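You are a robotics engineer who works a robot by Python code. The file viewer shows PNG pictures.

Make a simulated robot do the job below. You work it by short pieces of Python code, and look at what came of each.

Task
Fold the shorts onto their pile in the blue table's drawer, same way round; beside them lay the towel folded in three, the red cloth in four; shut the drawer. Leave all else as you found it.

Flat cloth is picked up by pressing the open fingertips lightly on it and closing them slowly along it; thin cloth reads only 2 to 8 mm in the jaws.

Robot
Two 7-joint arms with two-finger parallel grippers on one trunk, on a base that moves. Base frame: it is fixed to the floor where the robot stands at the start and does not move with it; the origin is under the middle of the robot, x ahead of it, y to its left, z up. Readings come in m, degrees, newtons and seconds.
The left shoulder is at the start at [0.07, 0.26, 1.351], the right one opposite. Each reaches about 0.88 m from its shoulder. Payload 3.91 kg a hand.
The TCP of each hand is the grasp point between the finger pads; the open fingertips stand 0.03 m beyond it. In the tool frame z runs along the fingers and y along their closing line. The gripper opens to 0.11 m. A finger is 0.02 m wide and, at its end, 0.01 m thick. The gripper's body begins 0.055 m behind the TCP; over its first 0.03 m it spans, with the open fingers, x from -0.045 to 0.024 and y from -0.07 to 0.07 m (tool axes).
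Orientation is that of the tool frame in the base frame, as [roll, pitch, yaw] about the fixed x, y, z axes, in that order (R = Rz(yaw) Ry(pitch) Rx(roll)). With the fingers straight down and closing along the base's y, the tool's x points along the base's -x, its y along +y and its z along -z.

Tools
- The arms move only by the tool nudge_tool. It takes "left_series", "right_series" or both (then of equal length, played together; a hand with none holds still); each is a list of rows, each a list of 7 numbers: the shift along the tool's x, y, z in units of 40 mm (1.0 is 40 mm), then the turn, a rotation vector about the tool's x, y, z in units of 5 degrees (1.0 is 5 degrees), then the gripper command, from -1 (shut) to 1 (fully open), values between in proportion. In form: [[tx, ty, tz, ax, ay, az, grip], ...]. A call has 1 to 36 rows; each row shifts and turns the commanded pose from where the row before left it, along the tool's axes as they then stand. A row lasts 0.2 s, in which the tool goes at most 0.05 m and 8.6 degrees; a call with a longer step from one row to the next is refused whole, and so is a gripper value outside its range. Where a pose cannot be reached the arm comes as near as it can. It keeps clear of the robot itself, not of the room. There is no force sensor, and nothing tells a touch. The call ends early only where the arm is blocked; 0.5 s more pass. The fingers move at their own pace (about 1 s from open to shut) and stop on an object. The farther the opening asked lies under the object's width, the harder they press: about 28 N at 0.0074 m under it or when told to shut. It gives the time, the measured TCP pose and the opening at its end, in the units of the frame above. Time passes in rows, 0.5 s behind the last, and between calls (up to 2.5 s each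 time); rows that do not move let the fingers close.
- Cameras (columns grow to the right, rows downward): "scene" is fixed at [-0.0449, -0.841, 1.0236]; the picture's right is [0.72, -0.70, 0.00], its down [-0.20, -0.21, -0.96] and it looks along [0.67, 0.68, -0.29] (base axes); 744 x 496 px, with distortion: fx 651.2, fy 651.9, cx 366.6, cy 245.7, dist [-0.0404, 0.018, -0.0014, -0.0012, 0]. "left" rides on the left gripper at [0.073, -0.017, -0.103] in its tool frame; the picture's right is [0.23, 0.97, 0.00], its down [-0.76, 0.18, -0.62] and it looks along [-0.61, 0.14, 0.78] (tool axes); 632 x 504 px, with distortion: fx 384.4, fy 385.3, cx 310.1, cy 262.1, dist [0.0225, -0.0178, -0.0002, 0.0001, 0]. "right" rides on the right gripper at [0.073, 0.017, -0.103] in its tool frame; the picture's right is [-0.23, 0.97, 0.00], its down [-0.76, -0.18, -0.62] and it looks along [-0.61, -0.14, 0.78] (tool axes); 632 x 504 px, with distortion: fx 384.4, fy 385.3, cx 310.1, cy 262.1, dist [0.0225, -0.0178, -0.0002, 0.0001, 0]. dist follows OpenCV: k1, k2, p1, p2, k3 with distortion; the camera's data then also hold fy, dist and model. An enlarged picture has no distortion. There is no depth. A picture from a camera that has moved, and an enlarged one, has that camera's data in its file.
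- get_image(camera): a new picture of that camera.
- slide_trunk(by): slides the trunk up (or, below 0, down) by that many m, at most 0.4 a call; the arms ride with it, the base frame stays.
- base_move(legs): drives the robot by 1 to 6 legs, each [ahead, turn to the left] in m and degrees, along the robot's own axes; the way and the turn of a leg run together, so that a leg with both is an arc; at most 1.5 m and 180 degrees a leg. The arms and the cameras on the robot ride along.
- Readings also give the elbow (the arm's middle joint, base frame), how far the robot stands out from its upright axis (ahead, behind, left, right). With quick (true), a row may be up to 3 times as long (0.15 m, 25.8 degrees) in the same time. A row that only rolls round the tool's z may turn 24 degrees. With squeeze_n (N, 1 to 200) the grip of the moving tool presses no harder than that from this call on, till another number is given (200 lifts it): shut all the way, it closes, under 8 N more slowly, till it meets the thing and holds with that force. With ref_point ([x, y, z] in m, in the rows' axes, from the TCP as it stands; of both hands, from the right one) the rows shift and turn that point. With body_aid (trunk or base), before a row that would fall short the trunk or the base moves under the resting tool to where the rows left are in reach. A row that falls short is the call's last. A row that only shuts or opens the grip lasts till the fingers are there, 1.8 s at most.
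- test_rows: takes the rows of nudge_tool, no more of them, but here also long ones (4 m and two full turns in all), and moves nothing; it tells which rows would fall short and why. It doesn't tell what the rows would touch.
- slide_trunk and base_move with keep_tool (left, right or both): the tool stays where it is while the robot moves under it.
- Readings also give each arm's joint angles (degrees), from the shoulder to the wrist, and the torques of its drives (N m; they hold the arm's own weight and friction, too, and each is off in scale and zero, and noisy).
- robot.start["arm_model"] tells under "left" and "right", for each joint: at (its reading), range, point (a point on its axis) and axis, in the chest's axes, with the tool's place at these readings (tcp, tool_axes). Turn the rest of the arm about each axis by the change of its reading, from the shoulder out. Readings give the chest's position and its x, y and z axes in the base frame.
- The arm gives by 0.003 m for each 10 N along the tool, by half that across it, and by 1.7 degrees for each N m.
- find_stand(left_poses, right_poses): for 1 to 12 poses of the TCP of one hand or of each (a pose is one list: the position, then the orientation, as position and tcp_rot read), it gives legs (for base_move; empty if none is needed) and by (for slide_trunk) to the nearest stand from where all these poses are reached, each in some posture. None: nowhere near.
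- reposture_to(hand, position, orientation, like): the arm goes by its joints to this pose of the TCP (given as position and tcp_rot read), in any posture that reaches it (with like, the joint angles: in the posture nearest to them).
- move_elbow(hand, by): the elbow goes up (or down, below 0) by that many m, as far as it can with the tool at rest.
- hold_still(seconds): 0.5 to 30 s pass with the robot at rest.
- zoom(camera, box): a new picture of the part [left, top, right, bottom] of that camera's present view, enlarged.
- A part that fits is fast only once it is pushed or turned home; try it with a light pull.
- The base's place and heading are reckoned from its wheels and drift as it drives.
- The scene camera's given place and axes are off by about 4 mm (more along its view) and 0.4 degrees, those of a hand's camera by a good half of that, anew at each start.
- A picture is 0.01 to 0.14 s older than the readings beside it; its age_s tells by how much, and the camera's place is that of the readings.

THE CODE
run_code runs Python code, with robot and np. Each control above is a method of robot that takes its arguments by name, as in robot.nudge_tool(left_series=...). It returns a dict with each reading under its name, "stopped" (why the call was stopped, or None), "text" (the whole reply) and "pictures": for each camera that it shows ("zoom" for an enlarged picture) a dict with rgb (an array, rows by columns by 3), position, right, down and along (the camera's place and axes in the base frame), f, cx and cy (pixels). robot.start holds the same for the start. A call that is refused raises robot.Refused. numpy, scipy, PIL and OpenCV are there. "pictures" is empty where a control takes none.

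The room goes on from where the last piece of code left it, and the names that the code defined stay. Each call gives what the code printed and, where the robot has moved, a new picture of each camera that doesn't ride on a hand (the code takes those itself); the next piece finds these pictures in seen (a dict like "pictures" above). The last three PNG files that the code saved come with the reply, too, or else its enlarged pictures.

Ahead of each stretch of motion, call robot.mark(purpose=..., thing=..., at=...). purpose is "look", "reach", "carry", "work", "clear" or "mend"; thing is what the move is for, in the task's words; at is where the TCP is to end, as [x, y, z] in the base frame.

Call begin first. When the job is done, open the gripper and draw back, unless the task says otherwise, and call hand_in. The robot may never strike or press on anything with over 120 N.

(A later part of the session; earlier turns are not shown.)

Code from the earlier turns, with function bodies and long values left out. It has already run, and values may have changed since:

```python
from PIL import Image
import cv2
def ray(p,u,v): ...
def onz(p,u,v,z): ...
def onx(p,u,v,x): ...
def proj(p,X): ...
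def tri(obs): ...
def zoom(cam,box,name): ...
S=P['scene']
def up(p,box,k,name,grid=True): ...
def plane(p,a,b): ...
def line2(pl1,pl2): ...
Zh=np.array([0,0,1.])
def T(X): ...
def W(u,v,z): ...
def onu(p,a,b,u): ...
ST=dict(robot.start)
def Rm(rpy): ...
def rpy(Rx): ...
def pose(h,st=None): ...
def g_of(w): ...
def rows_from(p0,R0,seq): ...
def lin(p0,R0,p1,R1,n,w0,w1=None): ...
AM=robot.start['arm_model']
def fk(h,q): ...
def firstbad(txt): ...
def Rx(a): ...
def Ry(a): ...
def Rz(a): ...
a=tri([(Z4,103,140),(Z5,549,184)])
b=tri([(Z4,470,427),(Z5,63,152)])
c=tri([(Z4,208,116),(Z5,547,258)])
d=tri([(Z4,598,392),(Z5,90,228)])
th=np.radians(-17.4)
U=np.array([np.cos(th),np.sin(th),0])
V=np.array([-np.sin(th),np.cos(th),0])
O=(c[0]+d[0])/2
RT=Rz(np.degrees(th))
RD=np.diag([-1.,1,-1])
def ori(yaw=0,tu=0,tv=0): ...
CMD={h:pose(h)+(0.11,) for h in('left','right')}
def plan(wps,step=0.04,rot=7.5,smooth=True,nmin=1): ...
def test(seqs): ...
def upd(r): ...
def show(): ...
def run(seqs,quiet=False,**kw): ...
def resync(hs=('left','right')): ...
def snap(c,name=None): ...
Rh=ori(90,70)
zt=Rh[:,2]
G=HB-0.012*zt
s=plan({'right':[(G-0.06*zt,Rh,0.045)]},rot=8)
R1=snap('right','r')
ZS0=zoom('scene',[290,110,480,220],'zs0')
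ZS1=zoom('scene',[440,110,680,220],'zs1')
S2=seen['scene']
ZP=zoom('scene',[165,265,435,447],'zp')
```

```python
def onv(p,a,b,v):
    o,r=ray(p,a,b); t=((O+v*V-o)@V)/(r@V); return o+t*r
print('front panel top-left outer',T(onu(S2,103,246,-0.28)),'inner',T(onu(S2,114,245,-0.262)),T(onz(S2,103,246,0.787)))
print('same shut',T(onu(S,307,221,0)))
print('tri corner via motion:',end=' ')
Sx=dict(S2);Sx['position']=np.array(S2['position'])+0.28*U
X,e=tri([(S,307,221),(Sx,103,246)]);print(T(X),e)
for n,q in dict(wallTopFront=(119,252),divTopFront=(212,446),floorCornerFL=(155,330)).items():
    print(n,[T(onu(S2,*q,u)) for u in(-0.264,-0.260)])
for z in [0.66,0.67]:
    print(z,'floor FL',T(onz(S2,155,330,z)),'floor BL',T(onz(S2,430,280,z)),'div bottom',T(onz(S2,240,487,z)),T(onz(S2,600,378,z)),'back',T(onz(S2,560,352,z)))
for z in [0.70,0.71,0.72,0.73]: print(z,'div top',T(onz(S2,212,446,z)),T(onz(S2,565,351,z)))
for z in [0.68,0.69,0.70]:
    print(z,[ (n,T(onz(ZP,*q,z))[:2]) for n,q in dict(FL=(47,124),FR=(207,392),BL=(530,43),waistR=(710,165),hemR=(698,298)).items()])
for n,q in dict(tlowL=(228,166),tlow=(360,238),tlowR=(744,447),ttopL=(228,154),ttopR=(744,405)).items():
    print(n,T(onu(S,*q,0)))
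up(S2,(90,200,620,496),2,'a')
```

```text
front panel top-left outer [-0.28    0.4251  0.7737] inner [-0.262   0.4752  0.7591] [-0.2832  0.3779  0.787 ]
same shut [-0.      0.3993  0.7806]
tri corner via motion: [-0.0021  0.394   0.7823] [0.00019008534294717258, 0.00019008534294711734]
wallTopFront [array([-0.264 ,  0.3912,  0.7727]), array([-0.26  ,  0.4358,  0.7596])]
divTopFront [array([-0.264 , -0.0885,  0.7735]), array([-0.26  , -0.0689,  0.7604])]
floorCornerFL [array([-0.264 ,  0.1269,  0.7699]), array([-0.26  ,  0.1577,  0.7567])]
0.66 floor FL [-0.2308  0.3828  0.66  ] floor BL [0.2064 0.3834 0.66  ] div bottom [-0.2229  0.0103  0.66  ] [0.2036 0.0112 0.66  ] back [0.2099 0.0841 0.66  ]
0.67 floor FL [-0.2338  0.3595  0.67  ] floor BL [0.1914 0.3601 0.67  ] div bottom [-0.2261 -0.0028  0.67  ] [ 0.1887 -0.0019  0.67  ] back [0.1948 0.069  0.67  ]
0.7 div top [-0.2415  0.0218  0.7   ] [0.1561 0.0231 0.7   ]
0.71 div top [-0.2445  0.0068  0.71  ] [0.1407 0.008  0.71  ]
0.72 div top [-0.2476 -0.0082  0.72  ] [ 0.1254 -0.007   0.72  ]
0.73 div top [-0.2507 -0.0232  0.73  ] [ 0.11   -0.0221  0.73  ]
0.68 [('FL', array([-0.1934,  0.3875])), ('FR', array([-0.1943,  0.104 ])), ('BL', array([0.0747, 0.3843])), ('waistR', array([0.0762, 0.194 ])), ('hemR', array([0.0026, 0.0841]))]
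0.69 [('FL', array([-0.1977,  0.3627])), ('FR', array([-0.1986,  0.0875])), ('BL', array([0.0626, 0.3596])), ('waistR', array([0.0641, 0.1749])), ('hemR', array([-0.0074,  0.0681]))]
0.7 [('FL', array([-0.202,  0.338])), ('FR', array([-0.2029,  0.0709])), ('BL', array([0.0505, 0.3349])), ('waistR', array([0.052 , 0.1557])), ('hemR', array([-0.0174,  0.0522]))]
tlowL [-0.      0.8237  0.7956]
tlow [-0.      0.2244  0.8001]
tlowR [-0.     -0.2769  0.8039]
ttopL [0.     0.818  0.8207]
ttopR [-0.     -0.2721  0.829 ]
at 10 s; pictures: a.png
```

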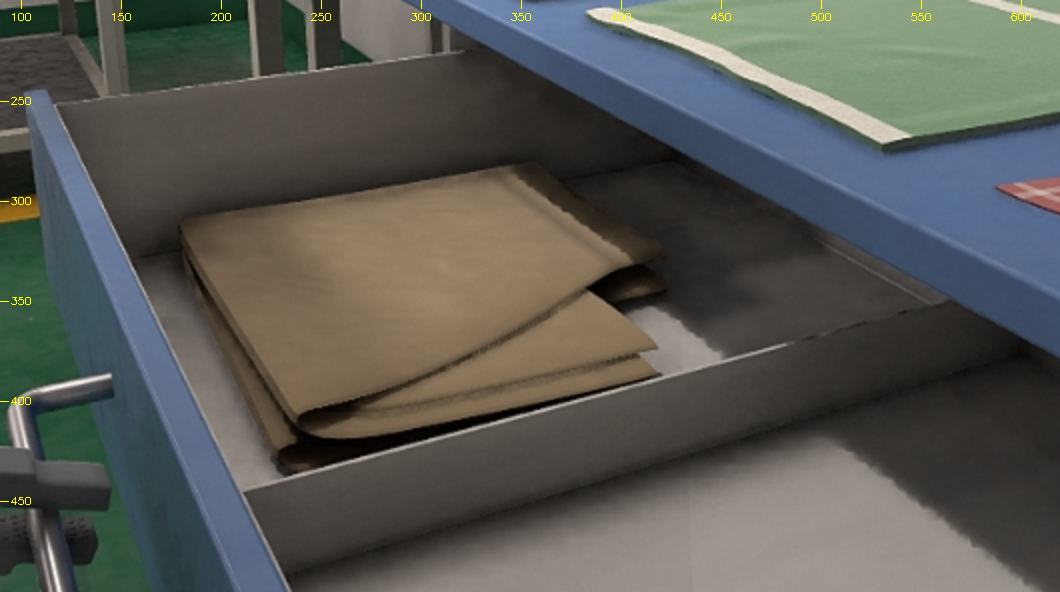

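```python
robot.mark(purpose='work',thing='drawer',at=[float(x) for x in G-0.40*U])
r=run(plan({'right':[(G-0.40*U,Rh,0.0)]},step=0.015),squeeze_n=12); print(ST['right_joint torques'])
R3=snap('right','r'); S3=snap('scene')
```

```text
left uvz [-0.2379  0.4095  0.8945] err mm [0.  0.2 0. ] rot err 0.0 w 0.11 q [7.1, -6.3, -52.6, 105.5, 4.3, -114.9, 48.9] elb [-0.4785  0.5775  0.983 ]
right uvz [-0.4465  0.0015  0.7332] err mm [0.9 0.6 0.3] rot err 0.36 w 0.0118 q [-45.3, 8.8, -28.3, 50.4, 70.9, 41.4, -27.7] elb [-0.6283  0.0087  1.067 ]
t 11.5 robot uv [-0.5462  0.3521] hd 17.4 chest z 1.3507 stopped None
[-15.02, 2.72, -0.43, -0.56, 1.84, -0.03, -0.05]
at 12 s; pictures: scene, r.png
```

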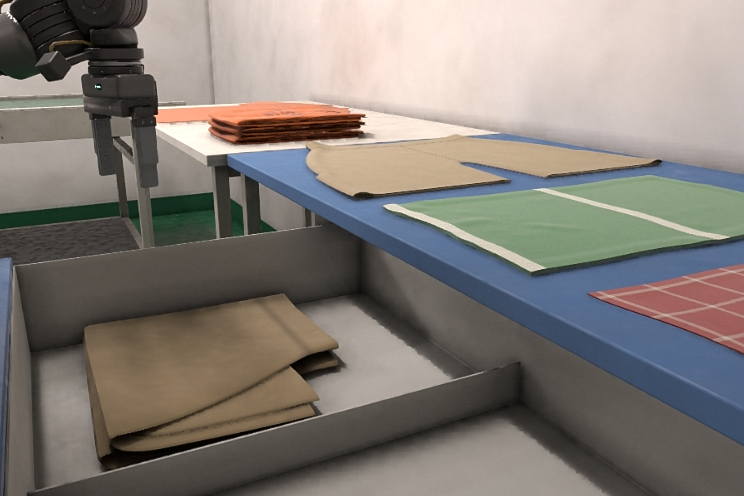

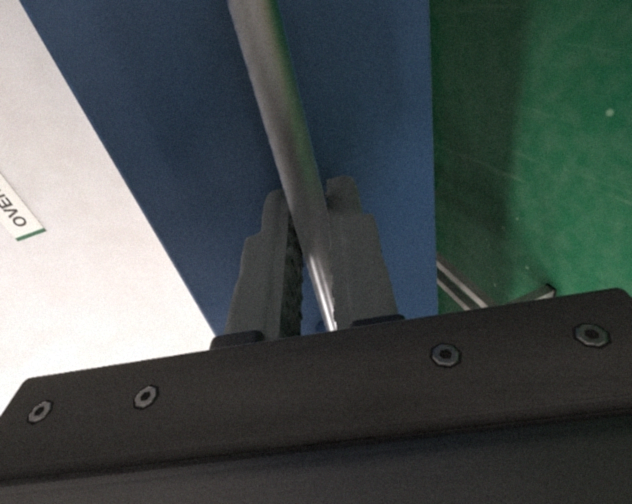

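```python
ZQ=zoom('scene',[70,280,360,476],'zq')
robot.mark(purpose='clear',thing='drawer handle',at=[float(x) for x in W(-0.45,0.02,1.0)])
Gp=CMD['right'][0]
run({'right':[(Gp,Rh,0.04)]},quiet=True,squeeze_n=200)
s=plan({'right':[(Gp-0.045*zt,Rh,0.05),(W(-0.50,0.0,0.86),ori(90,40),0.05),(W(-0.45,0.02,1.0),ori(90,5),0.05)]})
if test(s): run(s)
R4=snap('right','r')
```

```text
10 rows: right hand would fall short: row 9, 10 (row 9: joint 1, 4, 5 at its end (1 is at the shoulder); short by 0.032 m and 7.0 degrees; the last pose is in reach with the trunk moved by -0.45 m; with body_aid the robot looks for a place from which the rows are in reach)
at 12 s; pictures: scene, zq.png, r.png
```

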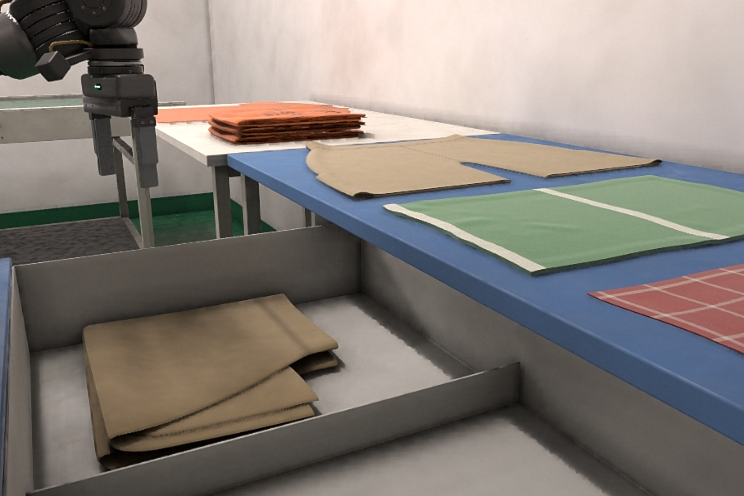

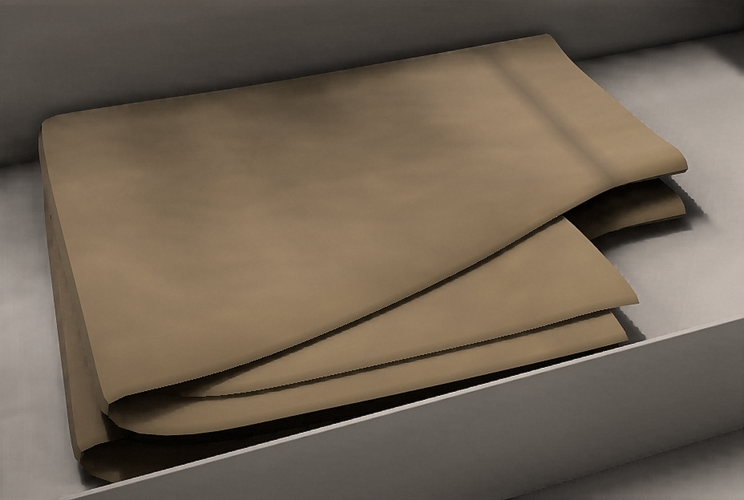

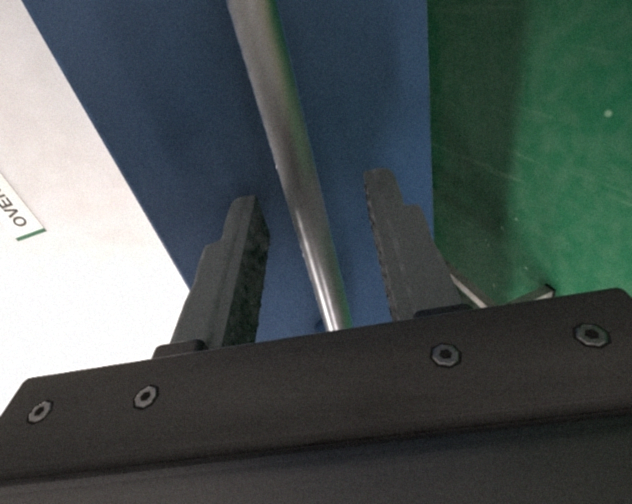

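```python
w1=[(Gp-0.045*zt,Rh,0.05),(W(-0.49,0.0,0.83),ori(90,45),0.05),(W(-0.36,0.04,0.90),ori(90,10),0.05)]
RW=(np.array([0.37,-0.24,1.05]),Rz(90)@RD,0.05); LW=(np.array([0.44,0.21,1.05]),Rz(-90)@RD,0.05)
test(plan({'right':w1+[RW]})); test(plan({'left':[LW]}))
s=plan({'right':w1})
if test(s): run(s)
R4=snap('right','r')
def shift(p,d):
    q=dict(p);q['position']=np.array(p['position'])+d;return q
ZPs=shift(ZP,-0.119*U)
for n,(qa,qb) in dict(FL=((45,124),(42,121)),FR=((206,392),(108,404)),BL=((531,43),(548,34)),waistR=((710,168),(687,166)),hemR=((699,299),(639,302)),lowFR=((178,438),(81,452))).items():
    X,e=tri([(ZPs,*qa),(ZQ,*qb)]);print(n,T(X),e[0])
```

```text
18 rows: right hand would fall short: row 10, 11, 12, 13, 14, 15, 16, 17, 18 (row 10: joint 1, 4 at its end (1 is at the shoulder); short by 0.03 m and 3.0 degrees; another posture of the arm reaches the last pose; with body_aid the robot looks for a place from which the rows are in reach)
12 rows: left hand would fall short: row 1, 2, 3, 4, 5, 6, 7, 8, 9, 10, 11, 12 (row 1: joint 6 at its end (1 is at the shoulder); short by 0.022 m and 6.0 degrees; another posture of the arm reaches the last pose; with body_aid the robot looks for a place from which the rows are in reach)
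10 rows: right hand would fall short: row 10 (row 10: joint 1, 4 at its end (1 is at the shoulder); short by 0.007 m and 1.0 degrees; the last pose is in reach with the trunk moved by 0.05 m; with body_aid the robot looks for a place from which the rows are in reach)
FL [-0.3184  0.3578  0.6916] 0.0004790819188106339
FR [-0.317   0.0912  0.688 ] 0.00012127139184848657
BL [-0.0514  0.3685  0.6865] 0.0001430153940937169
waistR [-0.0493  0.1833  0.6835] 0.00048445556593821676
hemR [-0.1164  0.0833  0.68  ] 3.971130482554079e-05
lowFR [-0.3278  0.0925  0.6712] 0.00022946275666086395
at 12 s; pictures: scene, r.png
```

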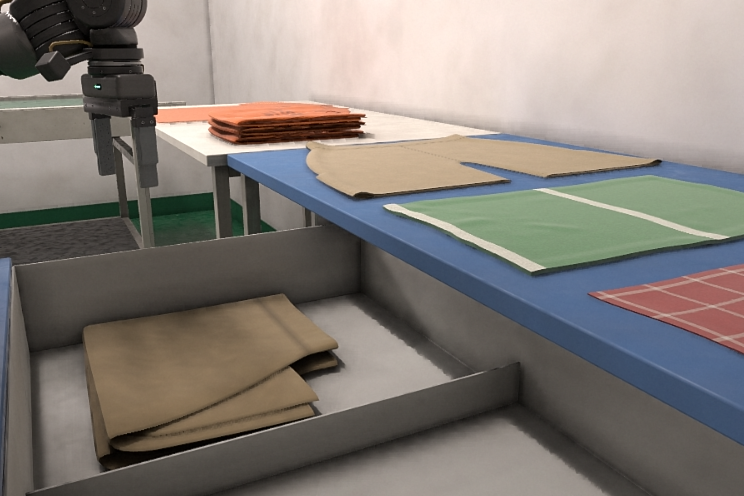

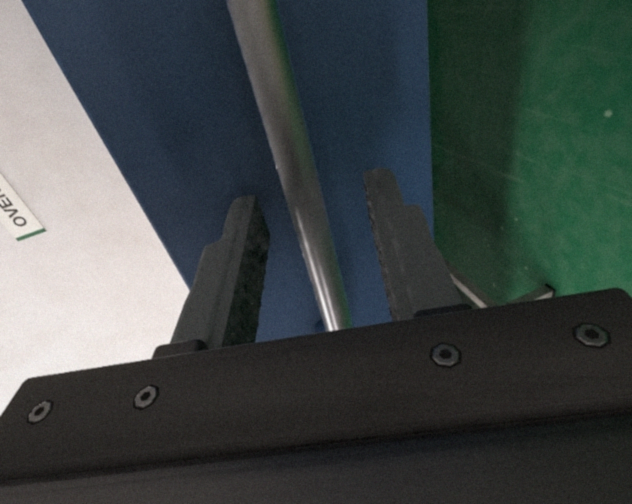

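```python
import time
LIM={h:np.array(AM[h]['range']) for h in('left','right')}
_A={h:np.array(AM[h]['axis'])/np.linalg.norm(AM[h]['axis'],axis=1)[:,None] for h in LIM}
_K={h:[np.array([[0,-a[2],a[1]],[a[2],0,-a[0]],[-a[1],a[0],0]]) for a in _A[h]] for h in LIM}
_P={h:np.array(AM[h]['point']) for h in LIM}
def fkj(h,q):
    m=AM[h];Rr=np.eye(3);t=np.zeros(3);pts=np.zeros((7,3));ax=np.zeros((7,3))
    for i in range(7):
        pt=_P[h][i];pts[i]=Rr@pt+t;ax[i]=Rr@_A[h][i]
        a=np.radians(q[i]-m['at'][i]);K=_K[h][i];Ri=np.eye(3)+np.sin(a)*K+(1-np.cos(a))*K@K
        t=t+Rr@(pt-Ri@pt);Rr=Rr@Ri
    p=Rr@np.array(m['tcp'])+t
    J=np.vstack([np.cross(ax,p-pts).T,ax.T])
    return p,Rr@np.array(m['tool_axes']).T,pts,J
def ik(h,p,Rt,q0,it=40,null=0.3):
    q=np.array(q0,float);lo,hi=LIM[h].T;mid=(lo+hi)/2;half=(hi-lo)/2
    for k in range(it):
        pp,RR,pts,J=fkj(h,q)
        E=Rt@RR.T; c_=np.clip((np.trace(E)-1)/2,-1,1); an=np.arccos(c_)
        w=np.array([E[2,1]-E[1,2],E[0,2]-E[2,0],E[1,0]-E[0,1]]); w=w/2 if an<1e-4 else w*an/(2*max(np.sin(an),1e-3))
        e=np.r_[p-pp,0.2*w];Jw=J*np.array([1,1,1,.2,.2,.2])[:,None]
        act=np.ones(7)
        for _ in range(2):
            Ja=Jw*act
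            Ji=Ja.T@np.linalg.inv(Ja@Ja.T+1e-5*np.eye(6))
            x=(q-mid)/half; g=-x**7*null*(k<it-6)*act
            dq=np.degrees(Ji@e+(np.eye(7)-Ji@Ja)@g)
            na=~(((q<=lo+1e-6)&(dq<0))|((q>=hi-1e-6)&(dq>0)))
            if na.all():break
            act=act*na
        m_=np.abs(dq).max()
        if m_>20:dq*=20/m_
        q=np.clip(q+dq,lo,hi)
    return q,float(np.linalg.norm(e)),float(np.min(np.minimum(q-lo,hi-q)))
def tochest(p,Rt,stand):
    u,v,hd,z=stand;Rc=RT@Rz(hd);return Rc.T@(p-W(u,v,z)),Rc.T@Rt
SEEDS={'right':[[30,56,-57,100,-60,-35,60],[60,80,-80,80,-20,-50,0],[40,20,-20,70,0,-100,0],[50,70,-70,80,60,30,0],[0,60,-70,90,-70,-60,0]],
       'left':[[30,56,-57,100,-60,-35,0],[60,80,-80,80,-20,-50,0],[40,20,-20,70,0,-100,0],[50,70,-70,80,60,30,0],[0,60,-70,90,-70,-60,0]]}
def best(h,p,Rt,stand=None):
    if stand is not None:p,Rt=tochest(p,Rt,stand)
    res=[ik(h,p,Rt,s) for s in SEEDS[h]]
    res.sort(key=lambda r:(r[1]>0.002,-r[2] if r[1]<=0.002 else r[1]));return res[0]
t0=time.time()
for dz in [-0.5,-0.4,-0.3,-0.2,-0.1]:
    print('dz',dz)
    for y in [-0.45,-0.25,-0.05]:
        out=[]
        for x in [0.1,0.2,0.3,0.4,0.5,0.6,0.7]:
            q,e,m=best('right',np.array([x,y,dz]),Rz(90)@RD); out.append('%4d'%m if e<0.002 else '   -')
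        print('  y',y,''.join(out))
print(time.time()-t0)
```

```text
dz -0.5
  y -0.45   16  21  28  23  21  31   -
  y -0.25    6  10  17  19  20  20   -
  y -0.05    8   9  14  17  17  14   -
dz -0.4
  y -0.45    0   5  14  15  16  15   8
  y -0.25    -   -   5  16  17  16  25
  y -0.05    -   4  15  17  17  15   -
dz -0.3
  y -0.45    -   -   6   8  11  12  17
  y -0.25    -   -   -  13  15  15  12
  y -0.05    -   -   9  20  18  15   9
dz -0.2
  y -0.45    -   -   2   2   7   8   1
  y -0.25    -   -   -   9  14  13   7
  y -0.05    -   -   5  22  19  15   2
dz -0.1
  y -0.45    -   -   5   0   3   4   -
  y -0.25    -   -   -  12  12  11   -
  y -0.05    -   -   8  23  19  14   -
4.059495449066162
at 12 s; pictures: none, as the robot has not moved
```

```python
RW=(np.array([0.42,-0.24,1.0]),Rz(90)@RD,0.05); LW=(np.array([0.46,0.21,1.0]),Rz(-90)@RD,0.05)
w1=[(Gp-0.045*zt,Rh,0.05),(W(-0.49,-0.02,0.83),ori(90,65),0.05),(W(-0.38,-0.03,0.86),ori(90,45),0.05),(W(-0.22,0.03,0.90),ori(90,15),0.05)]
test(plan({'right':w1+[RW]}))
for mid in [(np.array([0.42,0.05,0.88]),Rz(-30)@RD,0.08),(np.array([0.42,0.05,0.92]),Ry(-20)@Rz(-30)@RD,0.08),(np.array([0.40,0.0,0.87]),Rz(0)@RD,0.08)]:
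    test(plan({'left':[mid,LW]}))
print(best('left',LW[0]-[0,0,1.351],LW[1]),best('right',RW[0]-[0,0,1.351],RW[1]))
```

```text
18 rows: every row is in reach
12 rows: left hand would fall short: row 3, 4, 5, 6, 7, 8, 9, 10, 11, 12 (row 3: the arm would meet the robot's body; short by 0.02 m and 4.0 degrees; another posture of the arm reaches the last pose; with body_aid the robot looks for a place from which the rows are in reach)
14 rows: left hand would fall short: row 6, 7, 8, 9, 10, 11, 12, 13, 14 (row 6: the arm would meet the robot's body; short by 0.007 m and 2.0 degrees; another posture of the arm reaches the last pose; with body_aid the robot looks for a place from which the rows are in reach)
15 rows: left hand would fall short: row 5, 6, 7, 8, 9, 10, 11, 12, 13, 14, 15 (row 5: the arm would meet the robot's body; short by 0.009 m and 3.0 degrees; another posture of the arm reaches the last pose; with body_aid the robot looks for a place from which the rows are in reach)
(array([  93.5922,   29.0668, -114.9567,  112.4429,  -67.2682,   -5.7085,
         81.5288]), 1.7795217494613553e-16, 16.731775144581235) (array([  93.4125,   34.9839, -115.7309,  121.8291,  -68.0808,   -9.838 ,
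         84.2972]), 3.570533848424078e-16, 15.91918008365191)
at 12 s; pictures: scene
```

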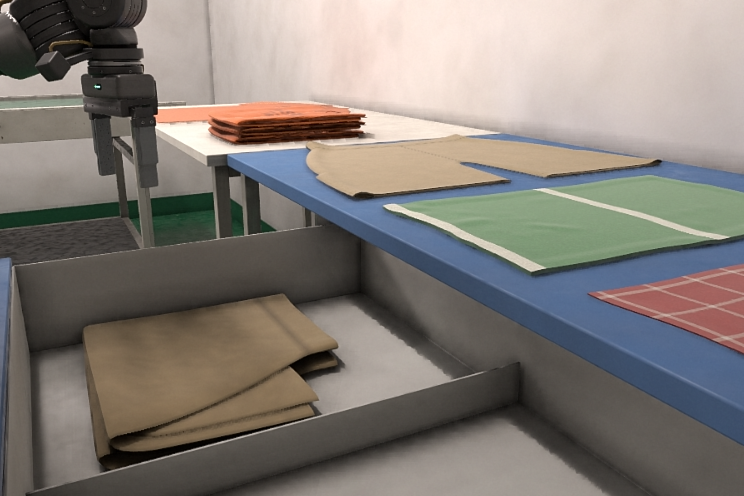

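```python
robot.mark(purpose='clear',thing='drawer handle',at=[float(x) for x in RW[0]])
run(plan({'right':w1+[RW]}),quiet=True)
robot.mark(purpose='reach',thing='shorts',at=[float(x) for x in LW[0]])
r=robot.reposture_to(hand='left',position=[float(x) for x in LW[0]],orientation=[float(x) for x in rpy(LW[1])],like=[85,35,-105,112,-67,-10,80]); upd(r)
CMD['left']=(LW[0],LW[1],0.11); show(); print(ST['stands out'])
R4=snap('right','r');L4=snap('left','l')
```

```text
left uvz [-0.173   0.6909  0.9996] err mm [ 0.2  0.9 -0.4] rot err 0.14 w 0.11 q [90.1, 30.5, -109.2, 112.1, -72.0, -7.2, 80.4] elb [-0.2848  0.8824  1.341 ]
right uvz [-0.0769  0.2502  0.9999] err mm [-0.1  1.6 -0.1] rot err 0.22 w 0.0498 q [90.3, 35.9, -110.7, 121.6, -72.1, -10.4, 83.9] elb [-0.0364  0.0328  1.342 ]
t 21.0 robot uv [-0.5463  0.3522] hd 17.4 chest z 1.351 stopped None
[0.53, 0.28, 0.5, 0.53]
at 21 s; pictures: scene, r.png, l.png
```

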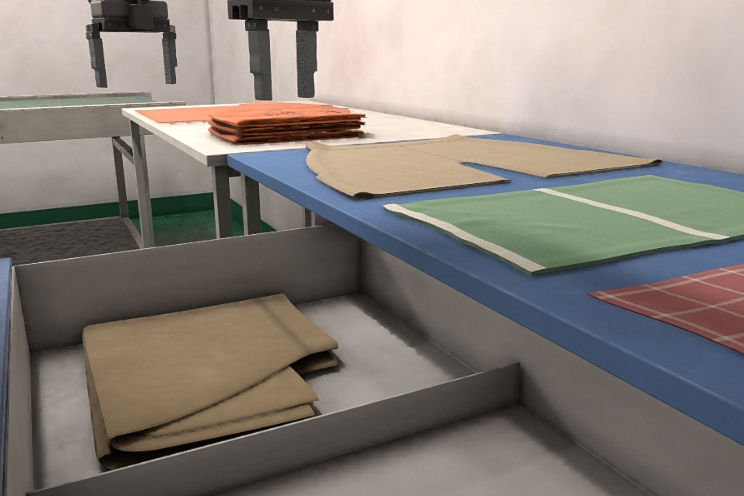

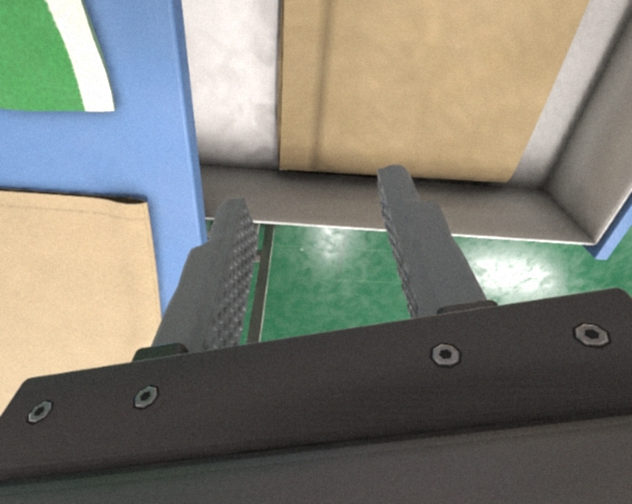

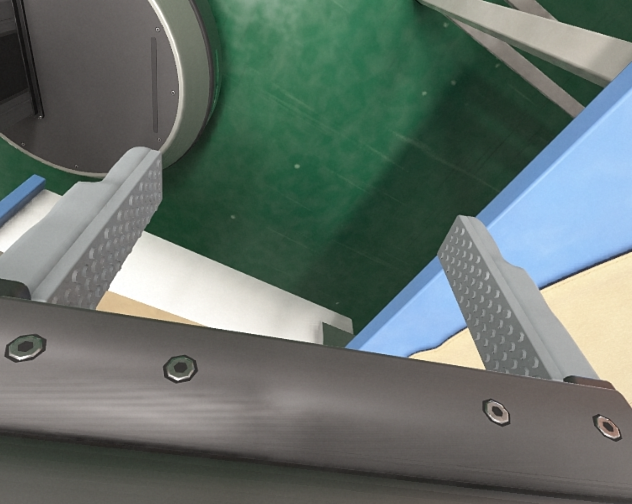

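```python
print('base rim',[ (onz(L4,*q,0.03)[:2], np.linalg.norm(onz(L4,*q,0.03)[:2])) for q in [(216,60),(200,130),(195,0)]])
for z in [0.2,0.25,0.3]:
    print(z,'top rim',[np.round(np.linalg.norm(onz(L4,*q,z)[:2]),3) for q in [(188,90),(160,5),(80,177),(20,152)]],'mast foot',onz(L4,45,118,z))
print('leg foot',T(onz(L4,420,2,0)))
ZR=zoom('right',[0,60,220,240],'zr')
print('towel FL',[ (T(x[0]),x[1]) for x in [tri([(R4,115,111),(ZS0,362,409)])]])
print('hem corner',[ (T(x[0]),x[1]) for x in [tri([(R4,148,203),(ZS0,243,372)])]])
print('pile BL',T(tri([(R4,280,170),(ZQ,548,34)])[0]),'FL',T(tri([(R4,511,183),(ZQ,42,121)])[0]))
print('drawer corner',T(tri([(R4,608,259),(L4,44,177)])[0]),tri([(R4,608,259),(L4,44,177)])[1])
print('table edge L',line2(plane(L4,(632,88),(375,350)),plane(S,(228,154),(744,405))))
print('table edge R',line2(plane(R4,(178,0),(200,230)),plane(S,(228,154),(744,405))))
for z in [0.82,0.825,0.83]:
    print(z,T(onz(L4,632,88,z)),T(onz(L4,375,350,z)),T(onz(R4,178,0,z)),T(onz(R4,200,230,z)))
```

```text
base rim [(array([0.2642, 0.0237]), np.float64(0.265250398044035)), (array([ 0.234 , -0.1637]), np.float64(0.2856042741257982)), (array([0.2076, 0.1378]), np.float64(0.24920472824614393))]
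0.2 top rim [np.float64(0.237), np.float64(0.226), np.float64(0.285), np.float64(0.292)] mast foot [-0.0807 -0.1462  0.2   ]
0.25 top rim [np.float64(0.249), np.float64(0.242), np.float64(0.253), np.float64(0.25)] mast foot [-0.0516 -0.1224  0.25  ]
0.3 top rim [np.float64(0.261), np.float64(0.259), np.float64(0.223), np.float64(0.208)] mast foot [-0.0226 -0.0985  0.3   ]
leg foot [0.0642 0.8074 0.    ]
towel FL [(array([0.0581, 0.2724, 0.8247]), [0.0008408389664947166, 0.0008408389664948064])]
hem corner [(array([0.0491, 0.3458, 0.8237]), [0.0010151650596159436, 0.0010151650596159766])]
pile BL [-0.0503  0.3735  0.6847] FL [-0.3199  0.3664  0.6892]
drawer corner [-0.3938  0.4304  0.7378] [0.04046390103031627, 0.040463901030316274]
table edge L (array([ 0.5255, -0.5   ,  0.7691]), array([0.2129, 0.9761, 0.0427]), np.float64(12.302208628074844))
table edge R (array([ 0.4199, -0.5   ,  0.8264]), array([ 0.3275,  0.9445, -0.0247]), np.float64(19.12280669577451))
0.82 [0.018  0.8059 0.82  ] [0.0353 0.4869 0.82  ] [0.0074 0.204  0.82  ] [0.0113 0.3716 0.82  ]
0.825 [0.014 0.805 0.825] [0.0309 0.4916 0.825 ] [0.006  0.2035 0.825 ] [0.0099 0.3681 0.825 ]
0.83 [0.0099 0.8042 0.83  ] [0.0265 0.4964 0.83  ] [0.0046 0.2029 0.83  ] [0.0084 0.3647 0.83  ]
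at 21 s; pictures: zr.png
```

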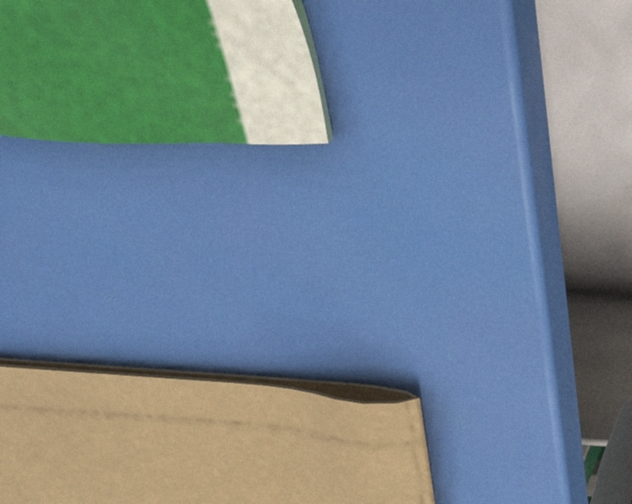

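```python
ZT=0.820
for n,(p,q,z) in dict(hemNear=(ZS0,(243,372),.824),waistNear=(ZS0,(62,180),.826),hipNear=(ZS0,(63,235),.826),notch=(ZS0,(103,298),.826),crotch=(ZS0,(667,241),.824),waistFar=(ZS0,(655,130),.836),waistMid=(ZS0,(400,165),.824),hemInNear=(ZS1,(220,298),.824),hemInFar=(ZS1,(322,287),.824),hemFar=(ZS1,(687,237),.826),stack=(S,(248,143),.82),cart=(S,(153,311),0)).items():
    print(n,T(onz(p,*q,z)))
def drive_sim(s,legs,n=12):
    u,v,h=s;out=[]
    for d,a in legs:
        for i in range(n):
            hm=np.radians(h+a/n/2);u+=d/n*np.cos(hm);v+=d/n*np.sin(hm);h+=a/n;out.append((u,v,h))
    return np.array(out)
OBS=np.array([(-0.40,v) for v in np.linspace(-.4,.4,41)]+[(u,s*0.40) for u in np.linspace(-.4,0,21) for s in(1,-1)]+[(-0.442,v) for v in np.linspace(-.1,.1,11)]+[(0,v) for v in np.linspace(-1,1.5,60)])
def clear(path):
    m=9
    for u,v,h in path:
        c_,s_=np.cos(np.radians(h)),np.sin(np.radians(h));d=OBS-[u,v]
        x=d[:,0]*c_+d[:,1]*s_;y=-d[:,0]*s_+d[:,1]*c_
        dx=np.maximum(np.maximum(-0.27-x,x+0.05),0);dy=np.maximum(np.abs(y)-0.125,0)
        m=min(m,np.hypot(dx,dy).min(),np.hypot(u-0.03,v-0.79)-0.28)
    return m
from scipy.optimize import minimize
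def stand_now():
    x,y,hd=ST['robot x, y, heading'];t=T([x,y,0]);return np.array([t[0],t[1],hd-np.degrees(th)])
def plan_drive(goal,k=3,mc=0.045,tries=12,s0=None,umin=-0.8):
    s0=stand_now() if s0 is None else s0; bestp=None; rng=np.random.default_rng(0)
    for t in range(tries):
        x0=np.c_[rng.uniform(-.3,.4,k),rng.uniform(-1,1,k)].ravel()
        L_=lambda x:[(a_,np.degrees(b_)) for a_,b_ in x.reshape(-1,2)]
        cons=[dict(type='eq',fun=lambda x:(drive_sim(s0,L_(x),6)[-1]-goal)*[1,1,0.01]),dict(type='ineq',fun=lambda x:np.array([clear(drive_sim(s0,L_(x),6))-mc,drive_sim(s0,L_(x),6)[:,0].min()-umin]))]
        r=minimize(lambda x:np.sum(np.sqrt(x[0::2]**2+(0.25*x[1::2])**2+1e-6)),x0,constraints=cons,method='SLSQP',options=dict(maxiter=60))
        if r.success and(bestp is None or r.fun<bestp[0]):bestp=(r.fun,L_(r.x))
    legs=[[round(float(a_),4),round(float(b_),2)] for a_,b_ in bestp[1]];pth=drive_sim(s0,legs)
    print('legs',legs,'end',pth[-1],'clear',round(clear(pth),3),'umin',pth[:,0].min());return legs
legs=plan_drive(np.array([-0.50,0.575,0]),3,mc=0.04)
for z in [1.24,1.28,1.32]:
    st=(-0.50,0.575,0,z)
    print(z,[(round(e,3),round(m)) for q,e,m in [best('right',W(0.06,0.37,0.85),ori(90),st),best('left',W(0.16,0.78,0.85),ori(-90),st),best('right',W(-0.16,0.37,0.93),ori(90),st),best('left',W(-0.06,0.78,0.93),ori(-90),st)]])
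    st=(-0.20,0.575,0,z)
    print('   ',[(round(e,3),round(m)) for q,e,m in [best('right',W(0.42,0.37,0.87),ori(90,-t),st) for t in(0,15,30)]])
```

```text
hemNear [0.0473 0.3443 0.824 ]
waistNear [0.1611 0.8025 0.826 ]
hipNear [0.0958 0.6384 0.826 ]
notch [0.0526 0.487  0.826 ]
crotch [0.3442 0.5067 0.824 ]
waistFar [0.5168 0.768  0.836 ]
waistMid [0.3563 0.7833 0.824 ]
hemInNear [0.3219 0.334  0.824 ]
hemInFar [0.3894 0.3333 0.824 ]
hemFar [0.6868 0.3486 0.826 ]
stack [0.0838 0.9568 0.82  ]
cart [-0.0057  2.1162  0.    ]
legs [[-0.09, 55.0], [0.2803, -0.0], [0.0303, -72.4]] end [-0.5    0.575  0.   ] clear 0.04 umin -0.6076233014498046
1.24 [(0.0, 17), (0.0, 15), (0.0, 3), (0.0, 17)]
    [(0.0, 16), (0.0, 10), (0.0, 5)]
1.28 [(0.0, 18), (0.0, 19), (0.0, 7), (0.0, 17)]
    [(0.0, 17), (0.0, 3), (0.003, 8)]
1.32 [(0.0, 19), (0.0, 24), (0.0, 12), (0.0, 17)]
    [(0.0, 17), (0.0, 14), (0.018, 6)]
at 21 s; pictures: none, as the robot has not moved
```

```python
def drive(legs,**kw):
    r=robot.base_move(legs=legs,**kw);upd(r);resync();show();return r
def trunk(by,**kw):
    r=robot.slide_trunk(by=by,**kw);upd(r);resync();show();return r
robot.mark(purpose='reach',thing='shorts',at=[float(x) for x in W(0.06,0.37,0.85)])
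drive(legs); trunk(-0.05)
R5=snap('right','r');L5=snap('left','l')
```

```text
left uvz [-0.0502  0.7858  0.9998] err mm [0. 0. 0.] rot err 0.0 w 0.11 q [90.0, 30.4, -109.1, 112.1, -72.1, -7.2, 80.6] elb [-0.1011  1.0018  1.341 ]
right uvz [-0.0859  0.3373  1.0004] err mm [0. 0. 0.] rot err 0.0 w 0.0498 q [90.2, 35.9, -110.5, 121.6, -72.1, -10.3, 83.8] elb [-0.1108  0.1164  1.341 ]
t 28.8 robot uv [-0.5092  0.5696] hd 0.5 chest z 1.351 stopped None
left uvz [-0.0502  0.7855  0.9505] err mm [0. 0. 0.] rot err 0.0 w 0.11 q [89.6, 30.4, -108.9, 111.9, -72.2, -7.4, 80.3] elb [-0.1011  1.0018  1.291 ]
right uvz [-0.0863  0.3377  0.9511] err mm [0. 0. 0.] rot err 0.0 w 0.0498 q [89.8, 35.9, -110.2, 121.5, -72.3, -10.6, 83.8] elb [-0.1108  0.1164  1.291 ]
t 30.0 robot uv [-0.5092  0.5696] hd 0.5 chest z 1.3033 stopped None
at 30 s; pictures: scene, r.png, l.png
```

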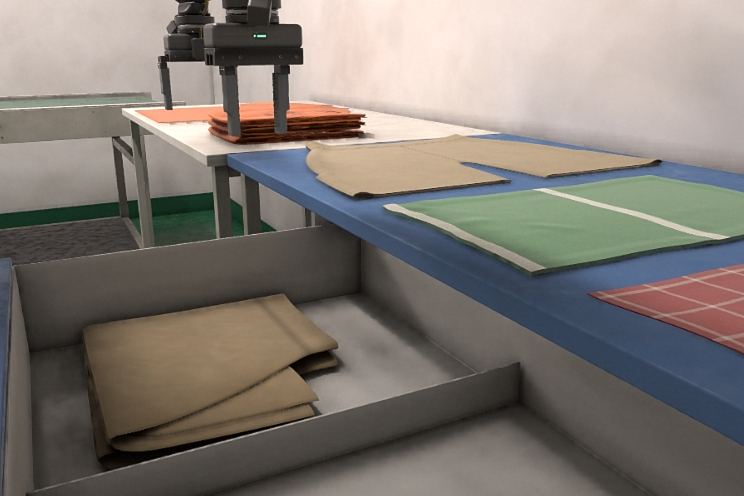

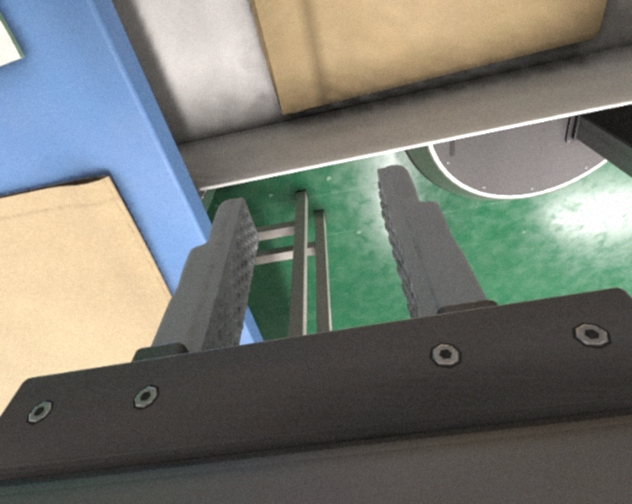

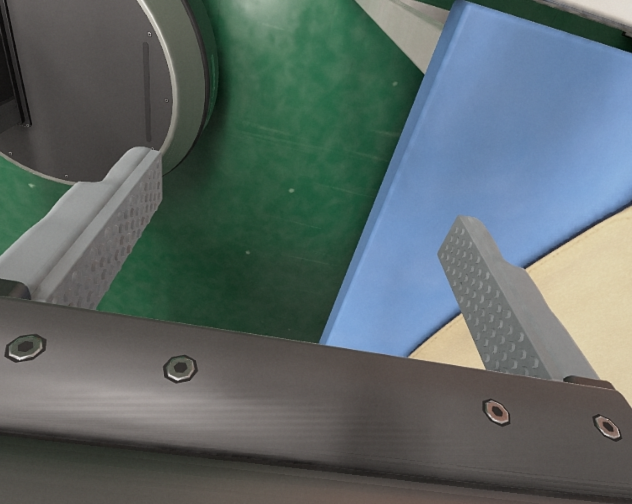

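```python
print('hem',T(onz(R5,109,177,.824)),'towel',T(onz(R5,24,58,.8247)),'pile BL',T(onz(R5,282,114,.685)))
print('table corner',T(onz(L5,464,2,.82)),'edge',T(onz(L5,330,340,.82)),'Redge',T(onz(R5,107,0,.82)),T(onz(R5,205,215,.82)))
print('seam',T(onz(L5,632,208,.824)),T(onz(L5,410,356,.824)))
robot.mark(purpose='reach',thing='shorts',at=[float(x) for x in W(0.06,0.37,0.85)])
s=plan({'left':[(W(0.165,0.775,0.93),ori(-90),0.06)],'right':[(W(0.06,0.375,0.93),ori(90),0.06)]})
if test(s): run(s)
R6=snap('right','r');L6=snap('left','l')
```

```text
hem [0.0492 0.347  0.824 ] towel [0.0561 0.2746 0.8247] pile BL [-0.0512  0.3736  0.685 ]
table corner [0.0124 0.8582 0.82  ] edge [0.0164 0.5913 0.82  ] Redge [0.0012 0.2609 0.82  ] [0.0014 0.3892 0.82  ]
seam [0.1795 0.7779 0.824 ] [0.0951 0.5913 0.824 ]
6 rows: every row is in reach
left uvz [0.1653 0.7749 0.9297] err mm [ 0.3 -0.1 -0.3] rot err 0.14 w 0.0605 q [87.9, 3.0, -127.0, 37.9, -63.4, 27.1, 41.7] elb [-0.0622  0.8306  1.268 ]
right uvz [0.0596 0.3731 0.9291] err mm [-0.4 -1.9 -0.9] rot err 0.36 w 0.0599 q [90.0, 21.5, -113.8, 83.2, -66.6, 2.6, 62.6] elb [-0.0729  0.2026  1.288 ]
t 32.9 robot uv [-0.5092  0.5696] hd 0.5 chest z 1.3002 stopped None
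at 33 s; pictures: scene, r.png, l.png
```

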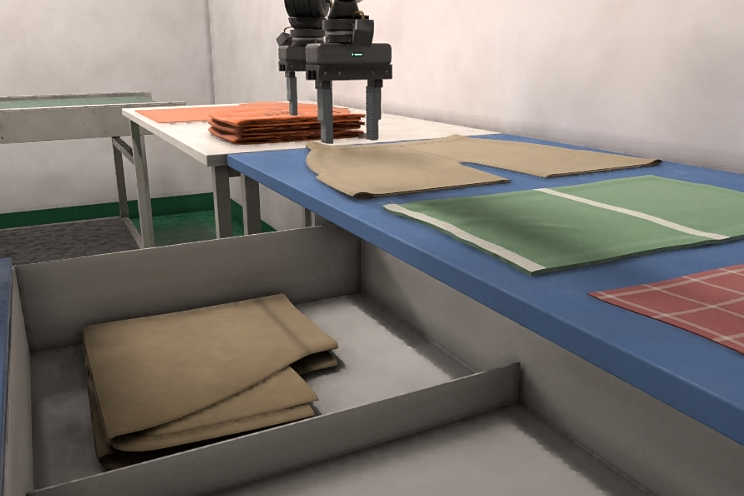

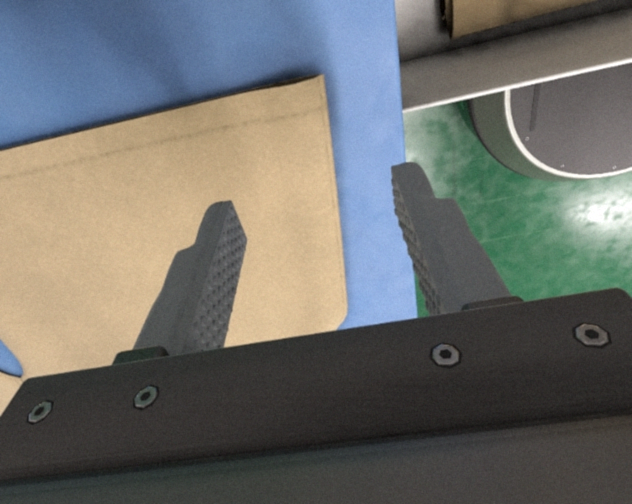

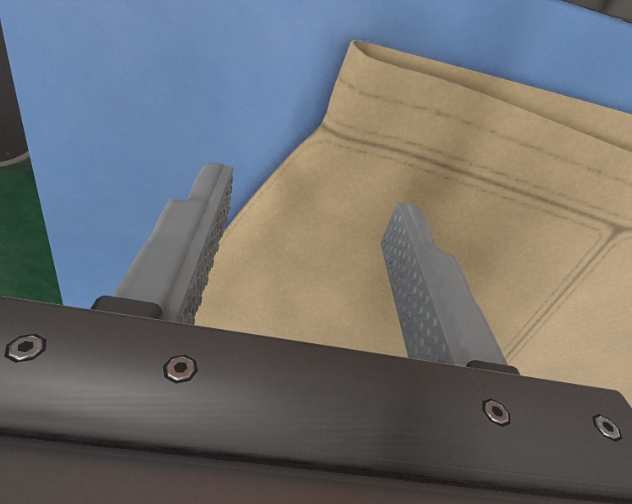

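```python
def ortho(p,ur,vr,z,res=0.001,name=None,grid=0.05,pts=None):
    us=np.arange(ur[1],ur[0],-res);vs=np.arange(vr[1],vr[0],-res)
    UU,VV=np.meshgrid(us,vs,indexing='ij')
    X=O+UU[...,None]*U+VV[...,None]*V+z*Zh
    D=X-np.array(p['position']);cz=D@np.array(p['along']);x=D@np.array(p['right'])/cz;y=D@np.array(p['down'])/cz
    r2=x*x+y*y;bad=(cz<=0)|(r2>1.5)
    if p.get('dist') is not None:
        k1,k2,p1,p2,k3=p['dist'];f=1+k1*r2+k2*r2*r2
        x,y=x*f+2*p1*x*y+p2*(r2+2*x*x),y*f+p1*(r2+2*y*y)+2*p2*x*y
    mx=(x*p['f']+p['cx']).astype(np.float32);my=(y*p.get('fy',p['f'])+p['cy']).astype(np.float32);mx[bad]=-10
    im=cv2.remap(p['rgb'],mx,my,cv2.INTER_CUBIC)
    if grid:
        ov=im.copy()
        for u in np.arange(np.ceil(ur[0]/grid)*grid,ur[1],grid):
            yy=int(round((ur[1]-u)/res));cv2.line(ov,(0,yy),(im.shape[1],yy),(255,255,255),1)
        for v in np.arange(np.ceil(vr[0]/grid)*grid,vr[1],grid):
            xx=int(round((vr[1]-v)/res));cv2.line(ov,(xx,0),(xx,im.shape[0]),(255,255,255),1)
        im=cv2.addWeighted(im,0.75,ov,0.25,0)
        for u in np.arange(np.ceil(ur[0]/grid)*grid,ur[1],grid): cv2.putText(im,'%.2f'%u,(2,int((ur[1]-u)/res)-2),0,.38,(255,255,0),1)
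        for v in np.arange(np.ceil(vr[0]/grid)*grid,vr[1],grid): cv2.putText(im,'%.2f'%v,(int((vr[1]-v)/res)-12,10),0,.38,(255,255,0),1)
    if pts is not None:
        for q in pts: cv2.drawMarker(im,(int((vr[1]-q[1])/res),int((ur[1]-q[0])/res)),(255,0,0),cv2.MARKER_CROSS,9,1)
    if name: Image.fromarray(im).save(name+'.png')
    return im
def TT(obs):
    X,e=tri(obs);return T(X),np.round(np.array(e)*1000,1)
print('hem',TT([(R5,109,177),(R6,324,75)]),TT([(R4,148,203),(R6,324,75)]),TT([(ZS0,243,372),(R6,324,75)]))
print('waist corner',TT([(ZS0,68,163),(L6,354,41)]),'band',TT([(ZS0,83,190),(L6,324,124)]),'fly top',TT([(ZS0,436,177),(L6,617,231)]))
print('crotch',TT([(ZS0,667,241),(R6,20,374)]))
for nm,(p,q) in dict(L5=(L5,[(452,5),(319,343)]),L6=(L6,[(1,20),(62,303)]),R6=(R6,[(394,5),(416,315)]),R5=(R5,[(116,3),(205,205)])).items():
    print(nm,[T(onz(p,*x,.81))[:2] for x in q])
a_=ortho(L6,(0.0,0.42),(0.55,0.9),0.825,0.0007);b_=ortho(R6,(0.0,0.42),(0.25,0.6),0.824,0.0007)
Image.fromarray(np.hstack([a_,b_[:a_.shape[0]]])).save('o.png')
```

```text
hem (array([0.0471, 0.346 , 0.8271]), array([0.1, 0.1])) (array([0.0481, 0.3451, 0.8262]), array([1.5, 1.5])) (array([0.0477, 0.3465, 0.8236]), array([0.6, 0.6]))
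waist corner (array([0.1739, 0.8228, 0.8319]), array([0.9, 0.9])) band (array([0.1684, 0.7818, 0.8238]), array([3.6, 3.6])) fly top (array([0.3689, 0.759 , 0.823 ]), array([4.4, 4.4]))
crotch (array([0.3623, 0.5297, 0.8205]), array([2., 2.]))
L5 [array([0.0103, 0.8554]), array([0.0108, 0.573 ])]
L6 [array([0.0054, 0.7884]), array([0.0036, 0.5877])]
R6 [array([0.0086, 0.3273]), array([0.0102, 0.544 ])]
R5 [array([0.0018, 0.263 ]), array([0.0026, 0.3867])]
at 33 s; pictures: o.png
```

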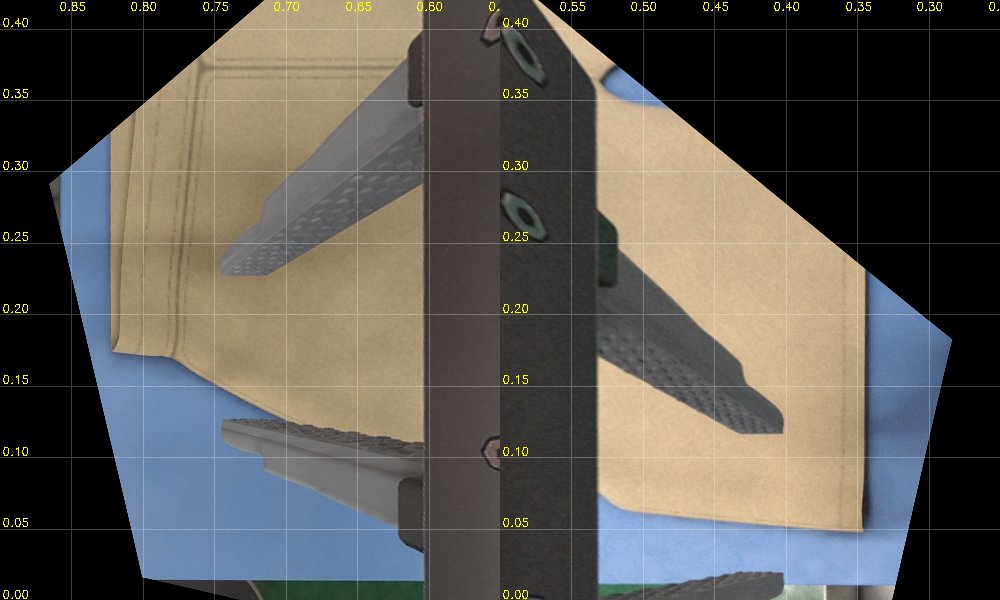

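```python
def tq(): print('tqL',ST['left_joint torques'],'tqR',ST['right_joint torques'])
robot.mark(purpose='reach',thing='shorts',at=[float(x) for x in W(0.072,0.372,0.85)])
s=plan({'left':[(W(0.192,0.795,0.88),ori(-90),0.052),(W(0.192,0.795,0.852),ori(-90),0.052)],'right':[(W(0.072,0.374,0.88),ori(90),0.052),(W(0.072,0.374,0.852),ori(90),0.052)]},step=0.02)
if test(s): run(s);tq()
R7=snap('right','r');L7=snap('left','l');zoom('scene',[300,125,410,215],'z')
```

```text
5 rows: left hand would fall short: row 3, 4, 5 (row 3: joint 3 at its end (1 is at the shoulder); short by 0.018 m and 0.0 degrees; another posture of the arm reaches the last pose; with body_aid the robot looks for a place from which the rows are in reach)
at 33 s; pictures: scene, r.png, l.png, z.png
```

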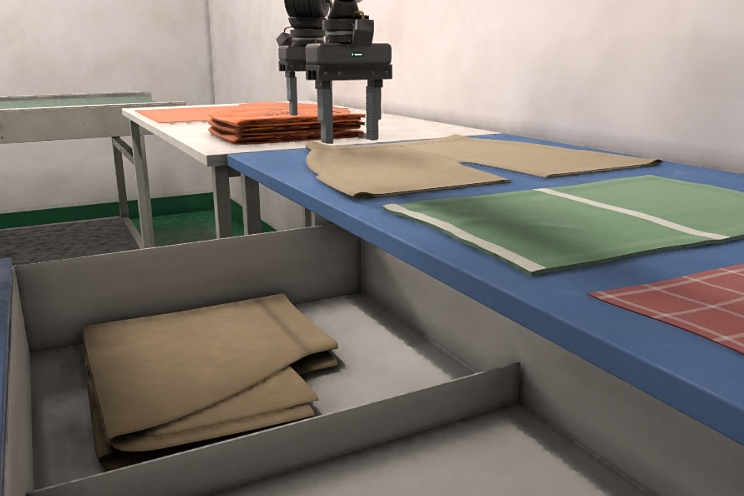

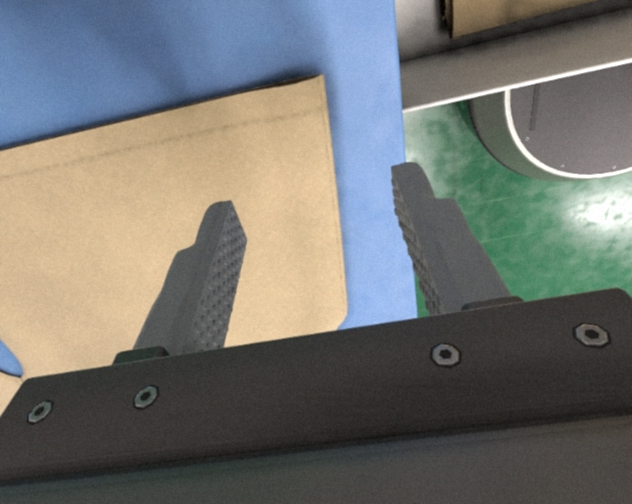

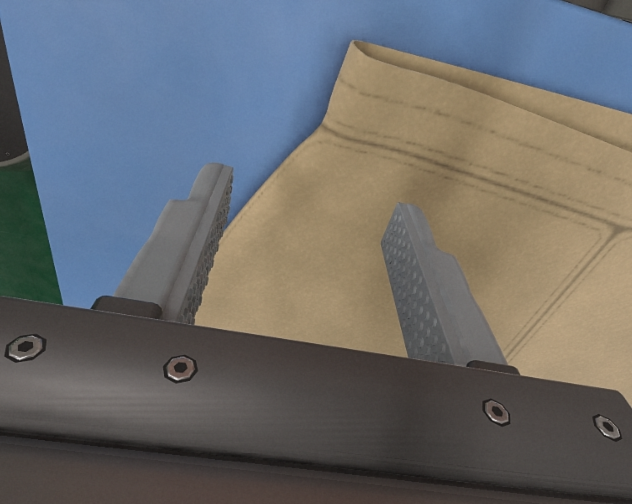

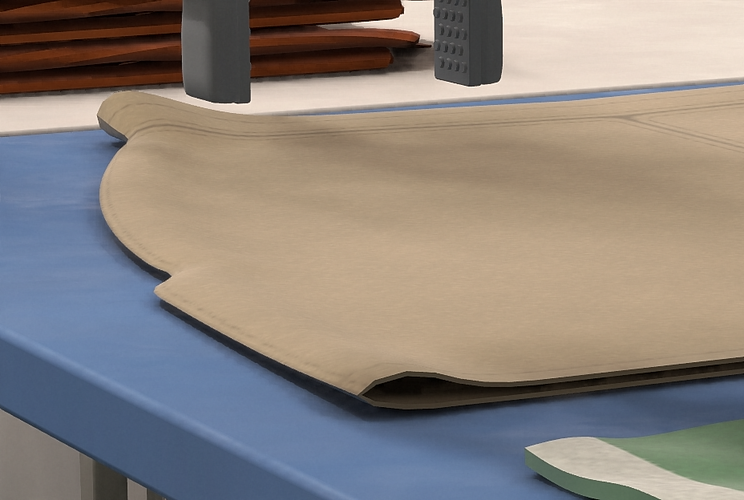

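```python
trunk(-0.035)
s=plan({'left':[(W(0.192,0.795,0.872),ori(-90),0.052),(W(0.192,0.795,0.852),ori(-90),0.052)],'right':[(W(0.072,0.374,0.872),ori(90),0.052),(W(0.072,0.374,0.852),ori(90),0.052)]},step=0.015)
if test(s): run(s);tq()
R7=snap('right','r');L7=snap('left','l');_=zoom('scene',[300,125,410,215],'z')
```

```text
left uvz [0.165  0.7752 0.8948] err mm [0. 0. 0.] rot err 0.0 w 0.0605 q [88.2, 3.0, -128.5, 38.7, -62.2, 27.9, 42.9] elb [-0.0622  0.8306  1.235 ]
right uvz [0.0595 0.3731 0.8944] err mm [0. 0. 0.] rot err 0.0 w 0.0599 q [90.6, 21.3, -115.0, 83.4, -65.6, 3.1, 63.0] elb [-0.0723  0.204   1.2559]
t 34.0 robot uv [-0.5092  0.5696] hd 0.5 chest z 1.2656 stopped None
5 rows: left hand would fall short: row 4, 5 (row 4: joint 3 at its end (1 is at the shoulder); short by 0.011 m and 0.0 degrees; another posture of the arm reaches the last pose; with body_aid the robot looks for a place from which the rows are in reach)
at 34 s; pictures: scene, r.png, l.png, z.png
```

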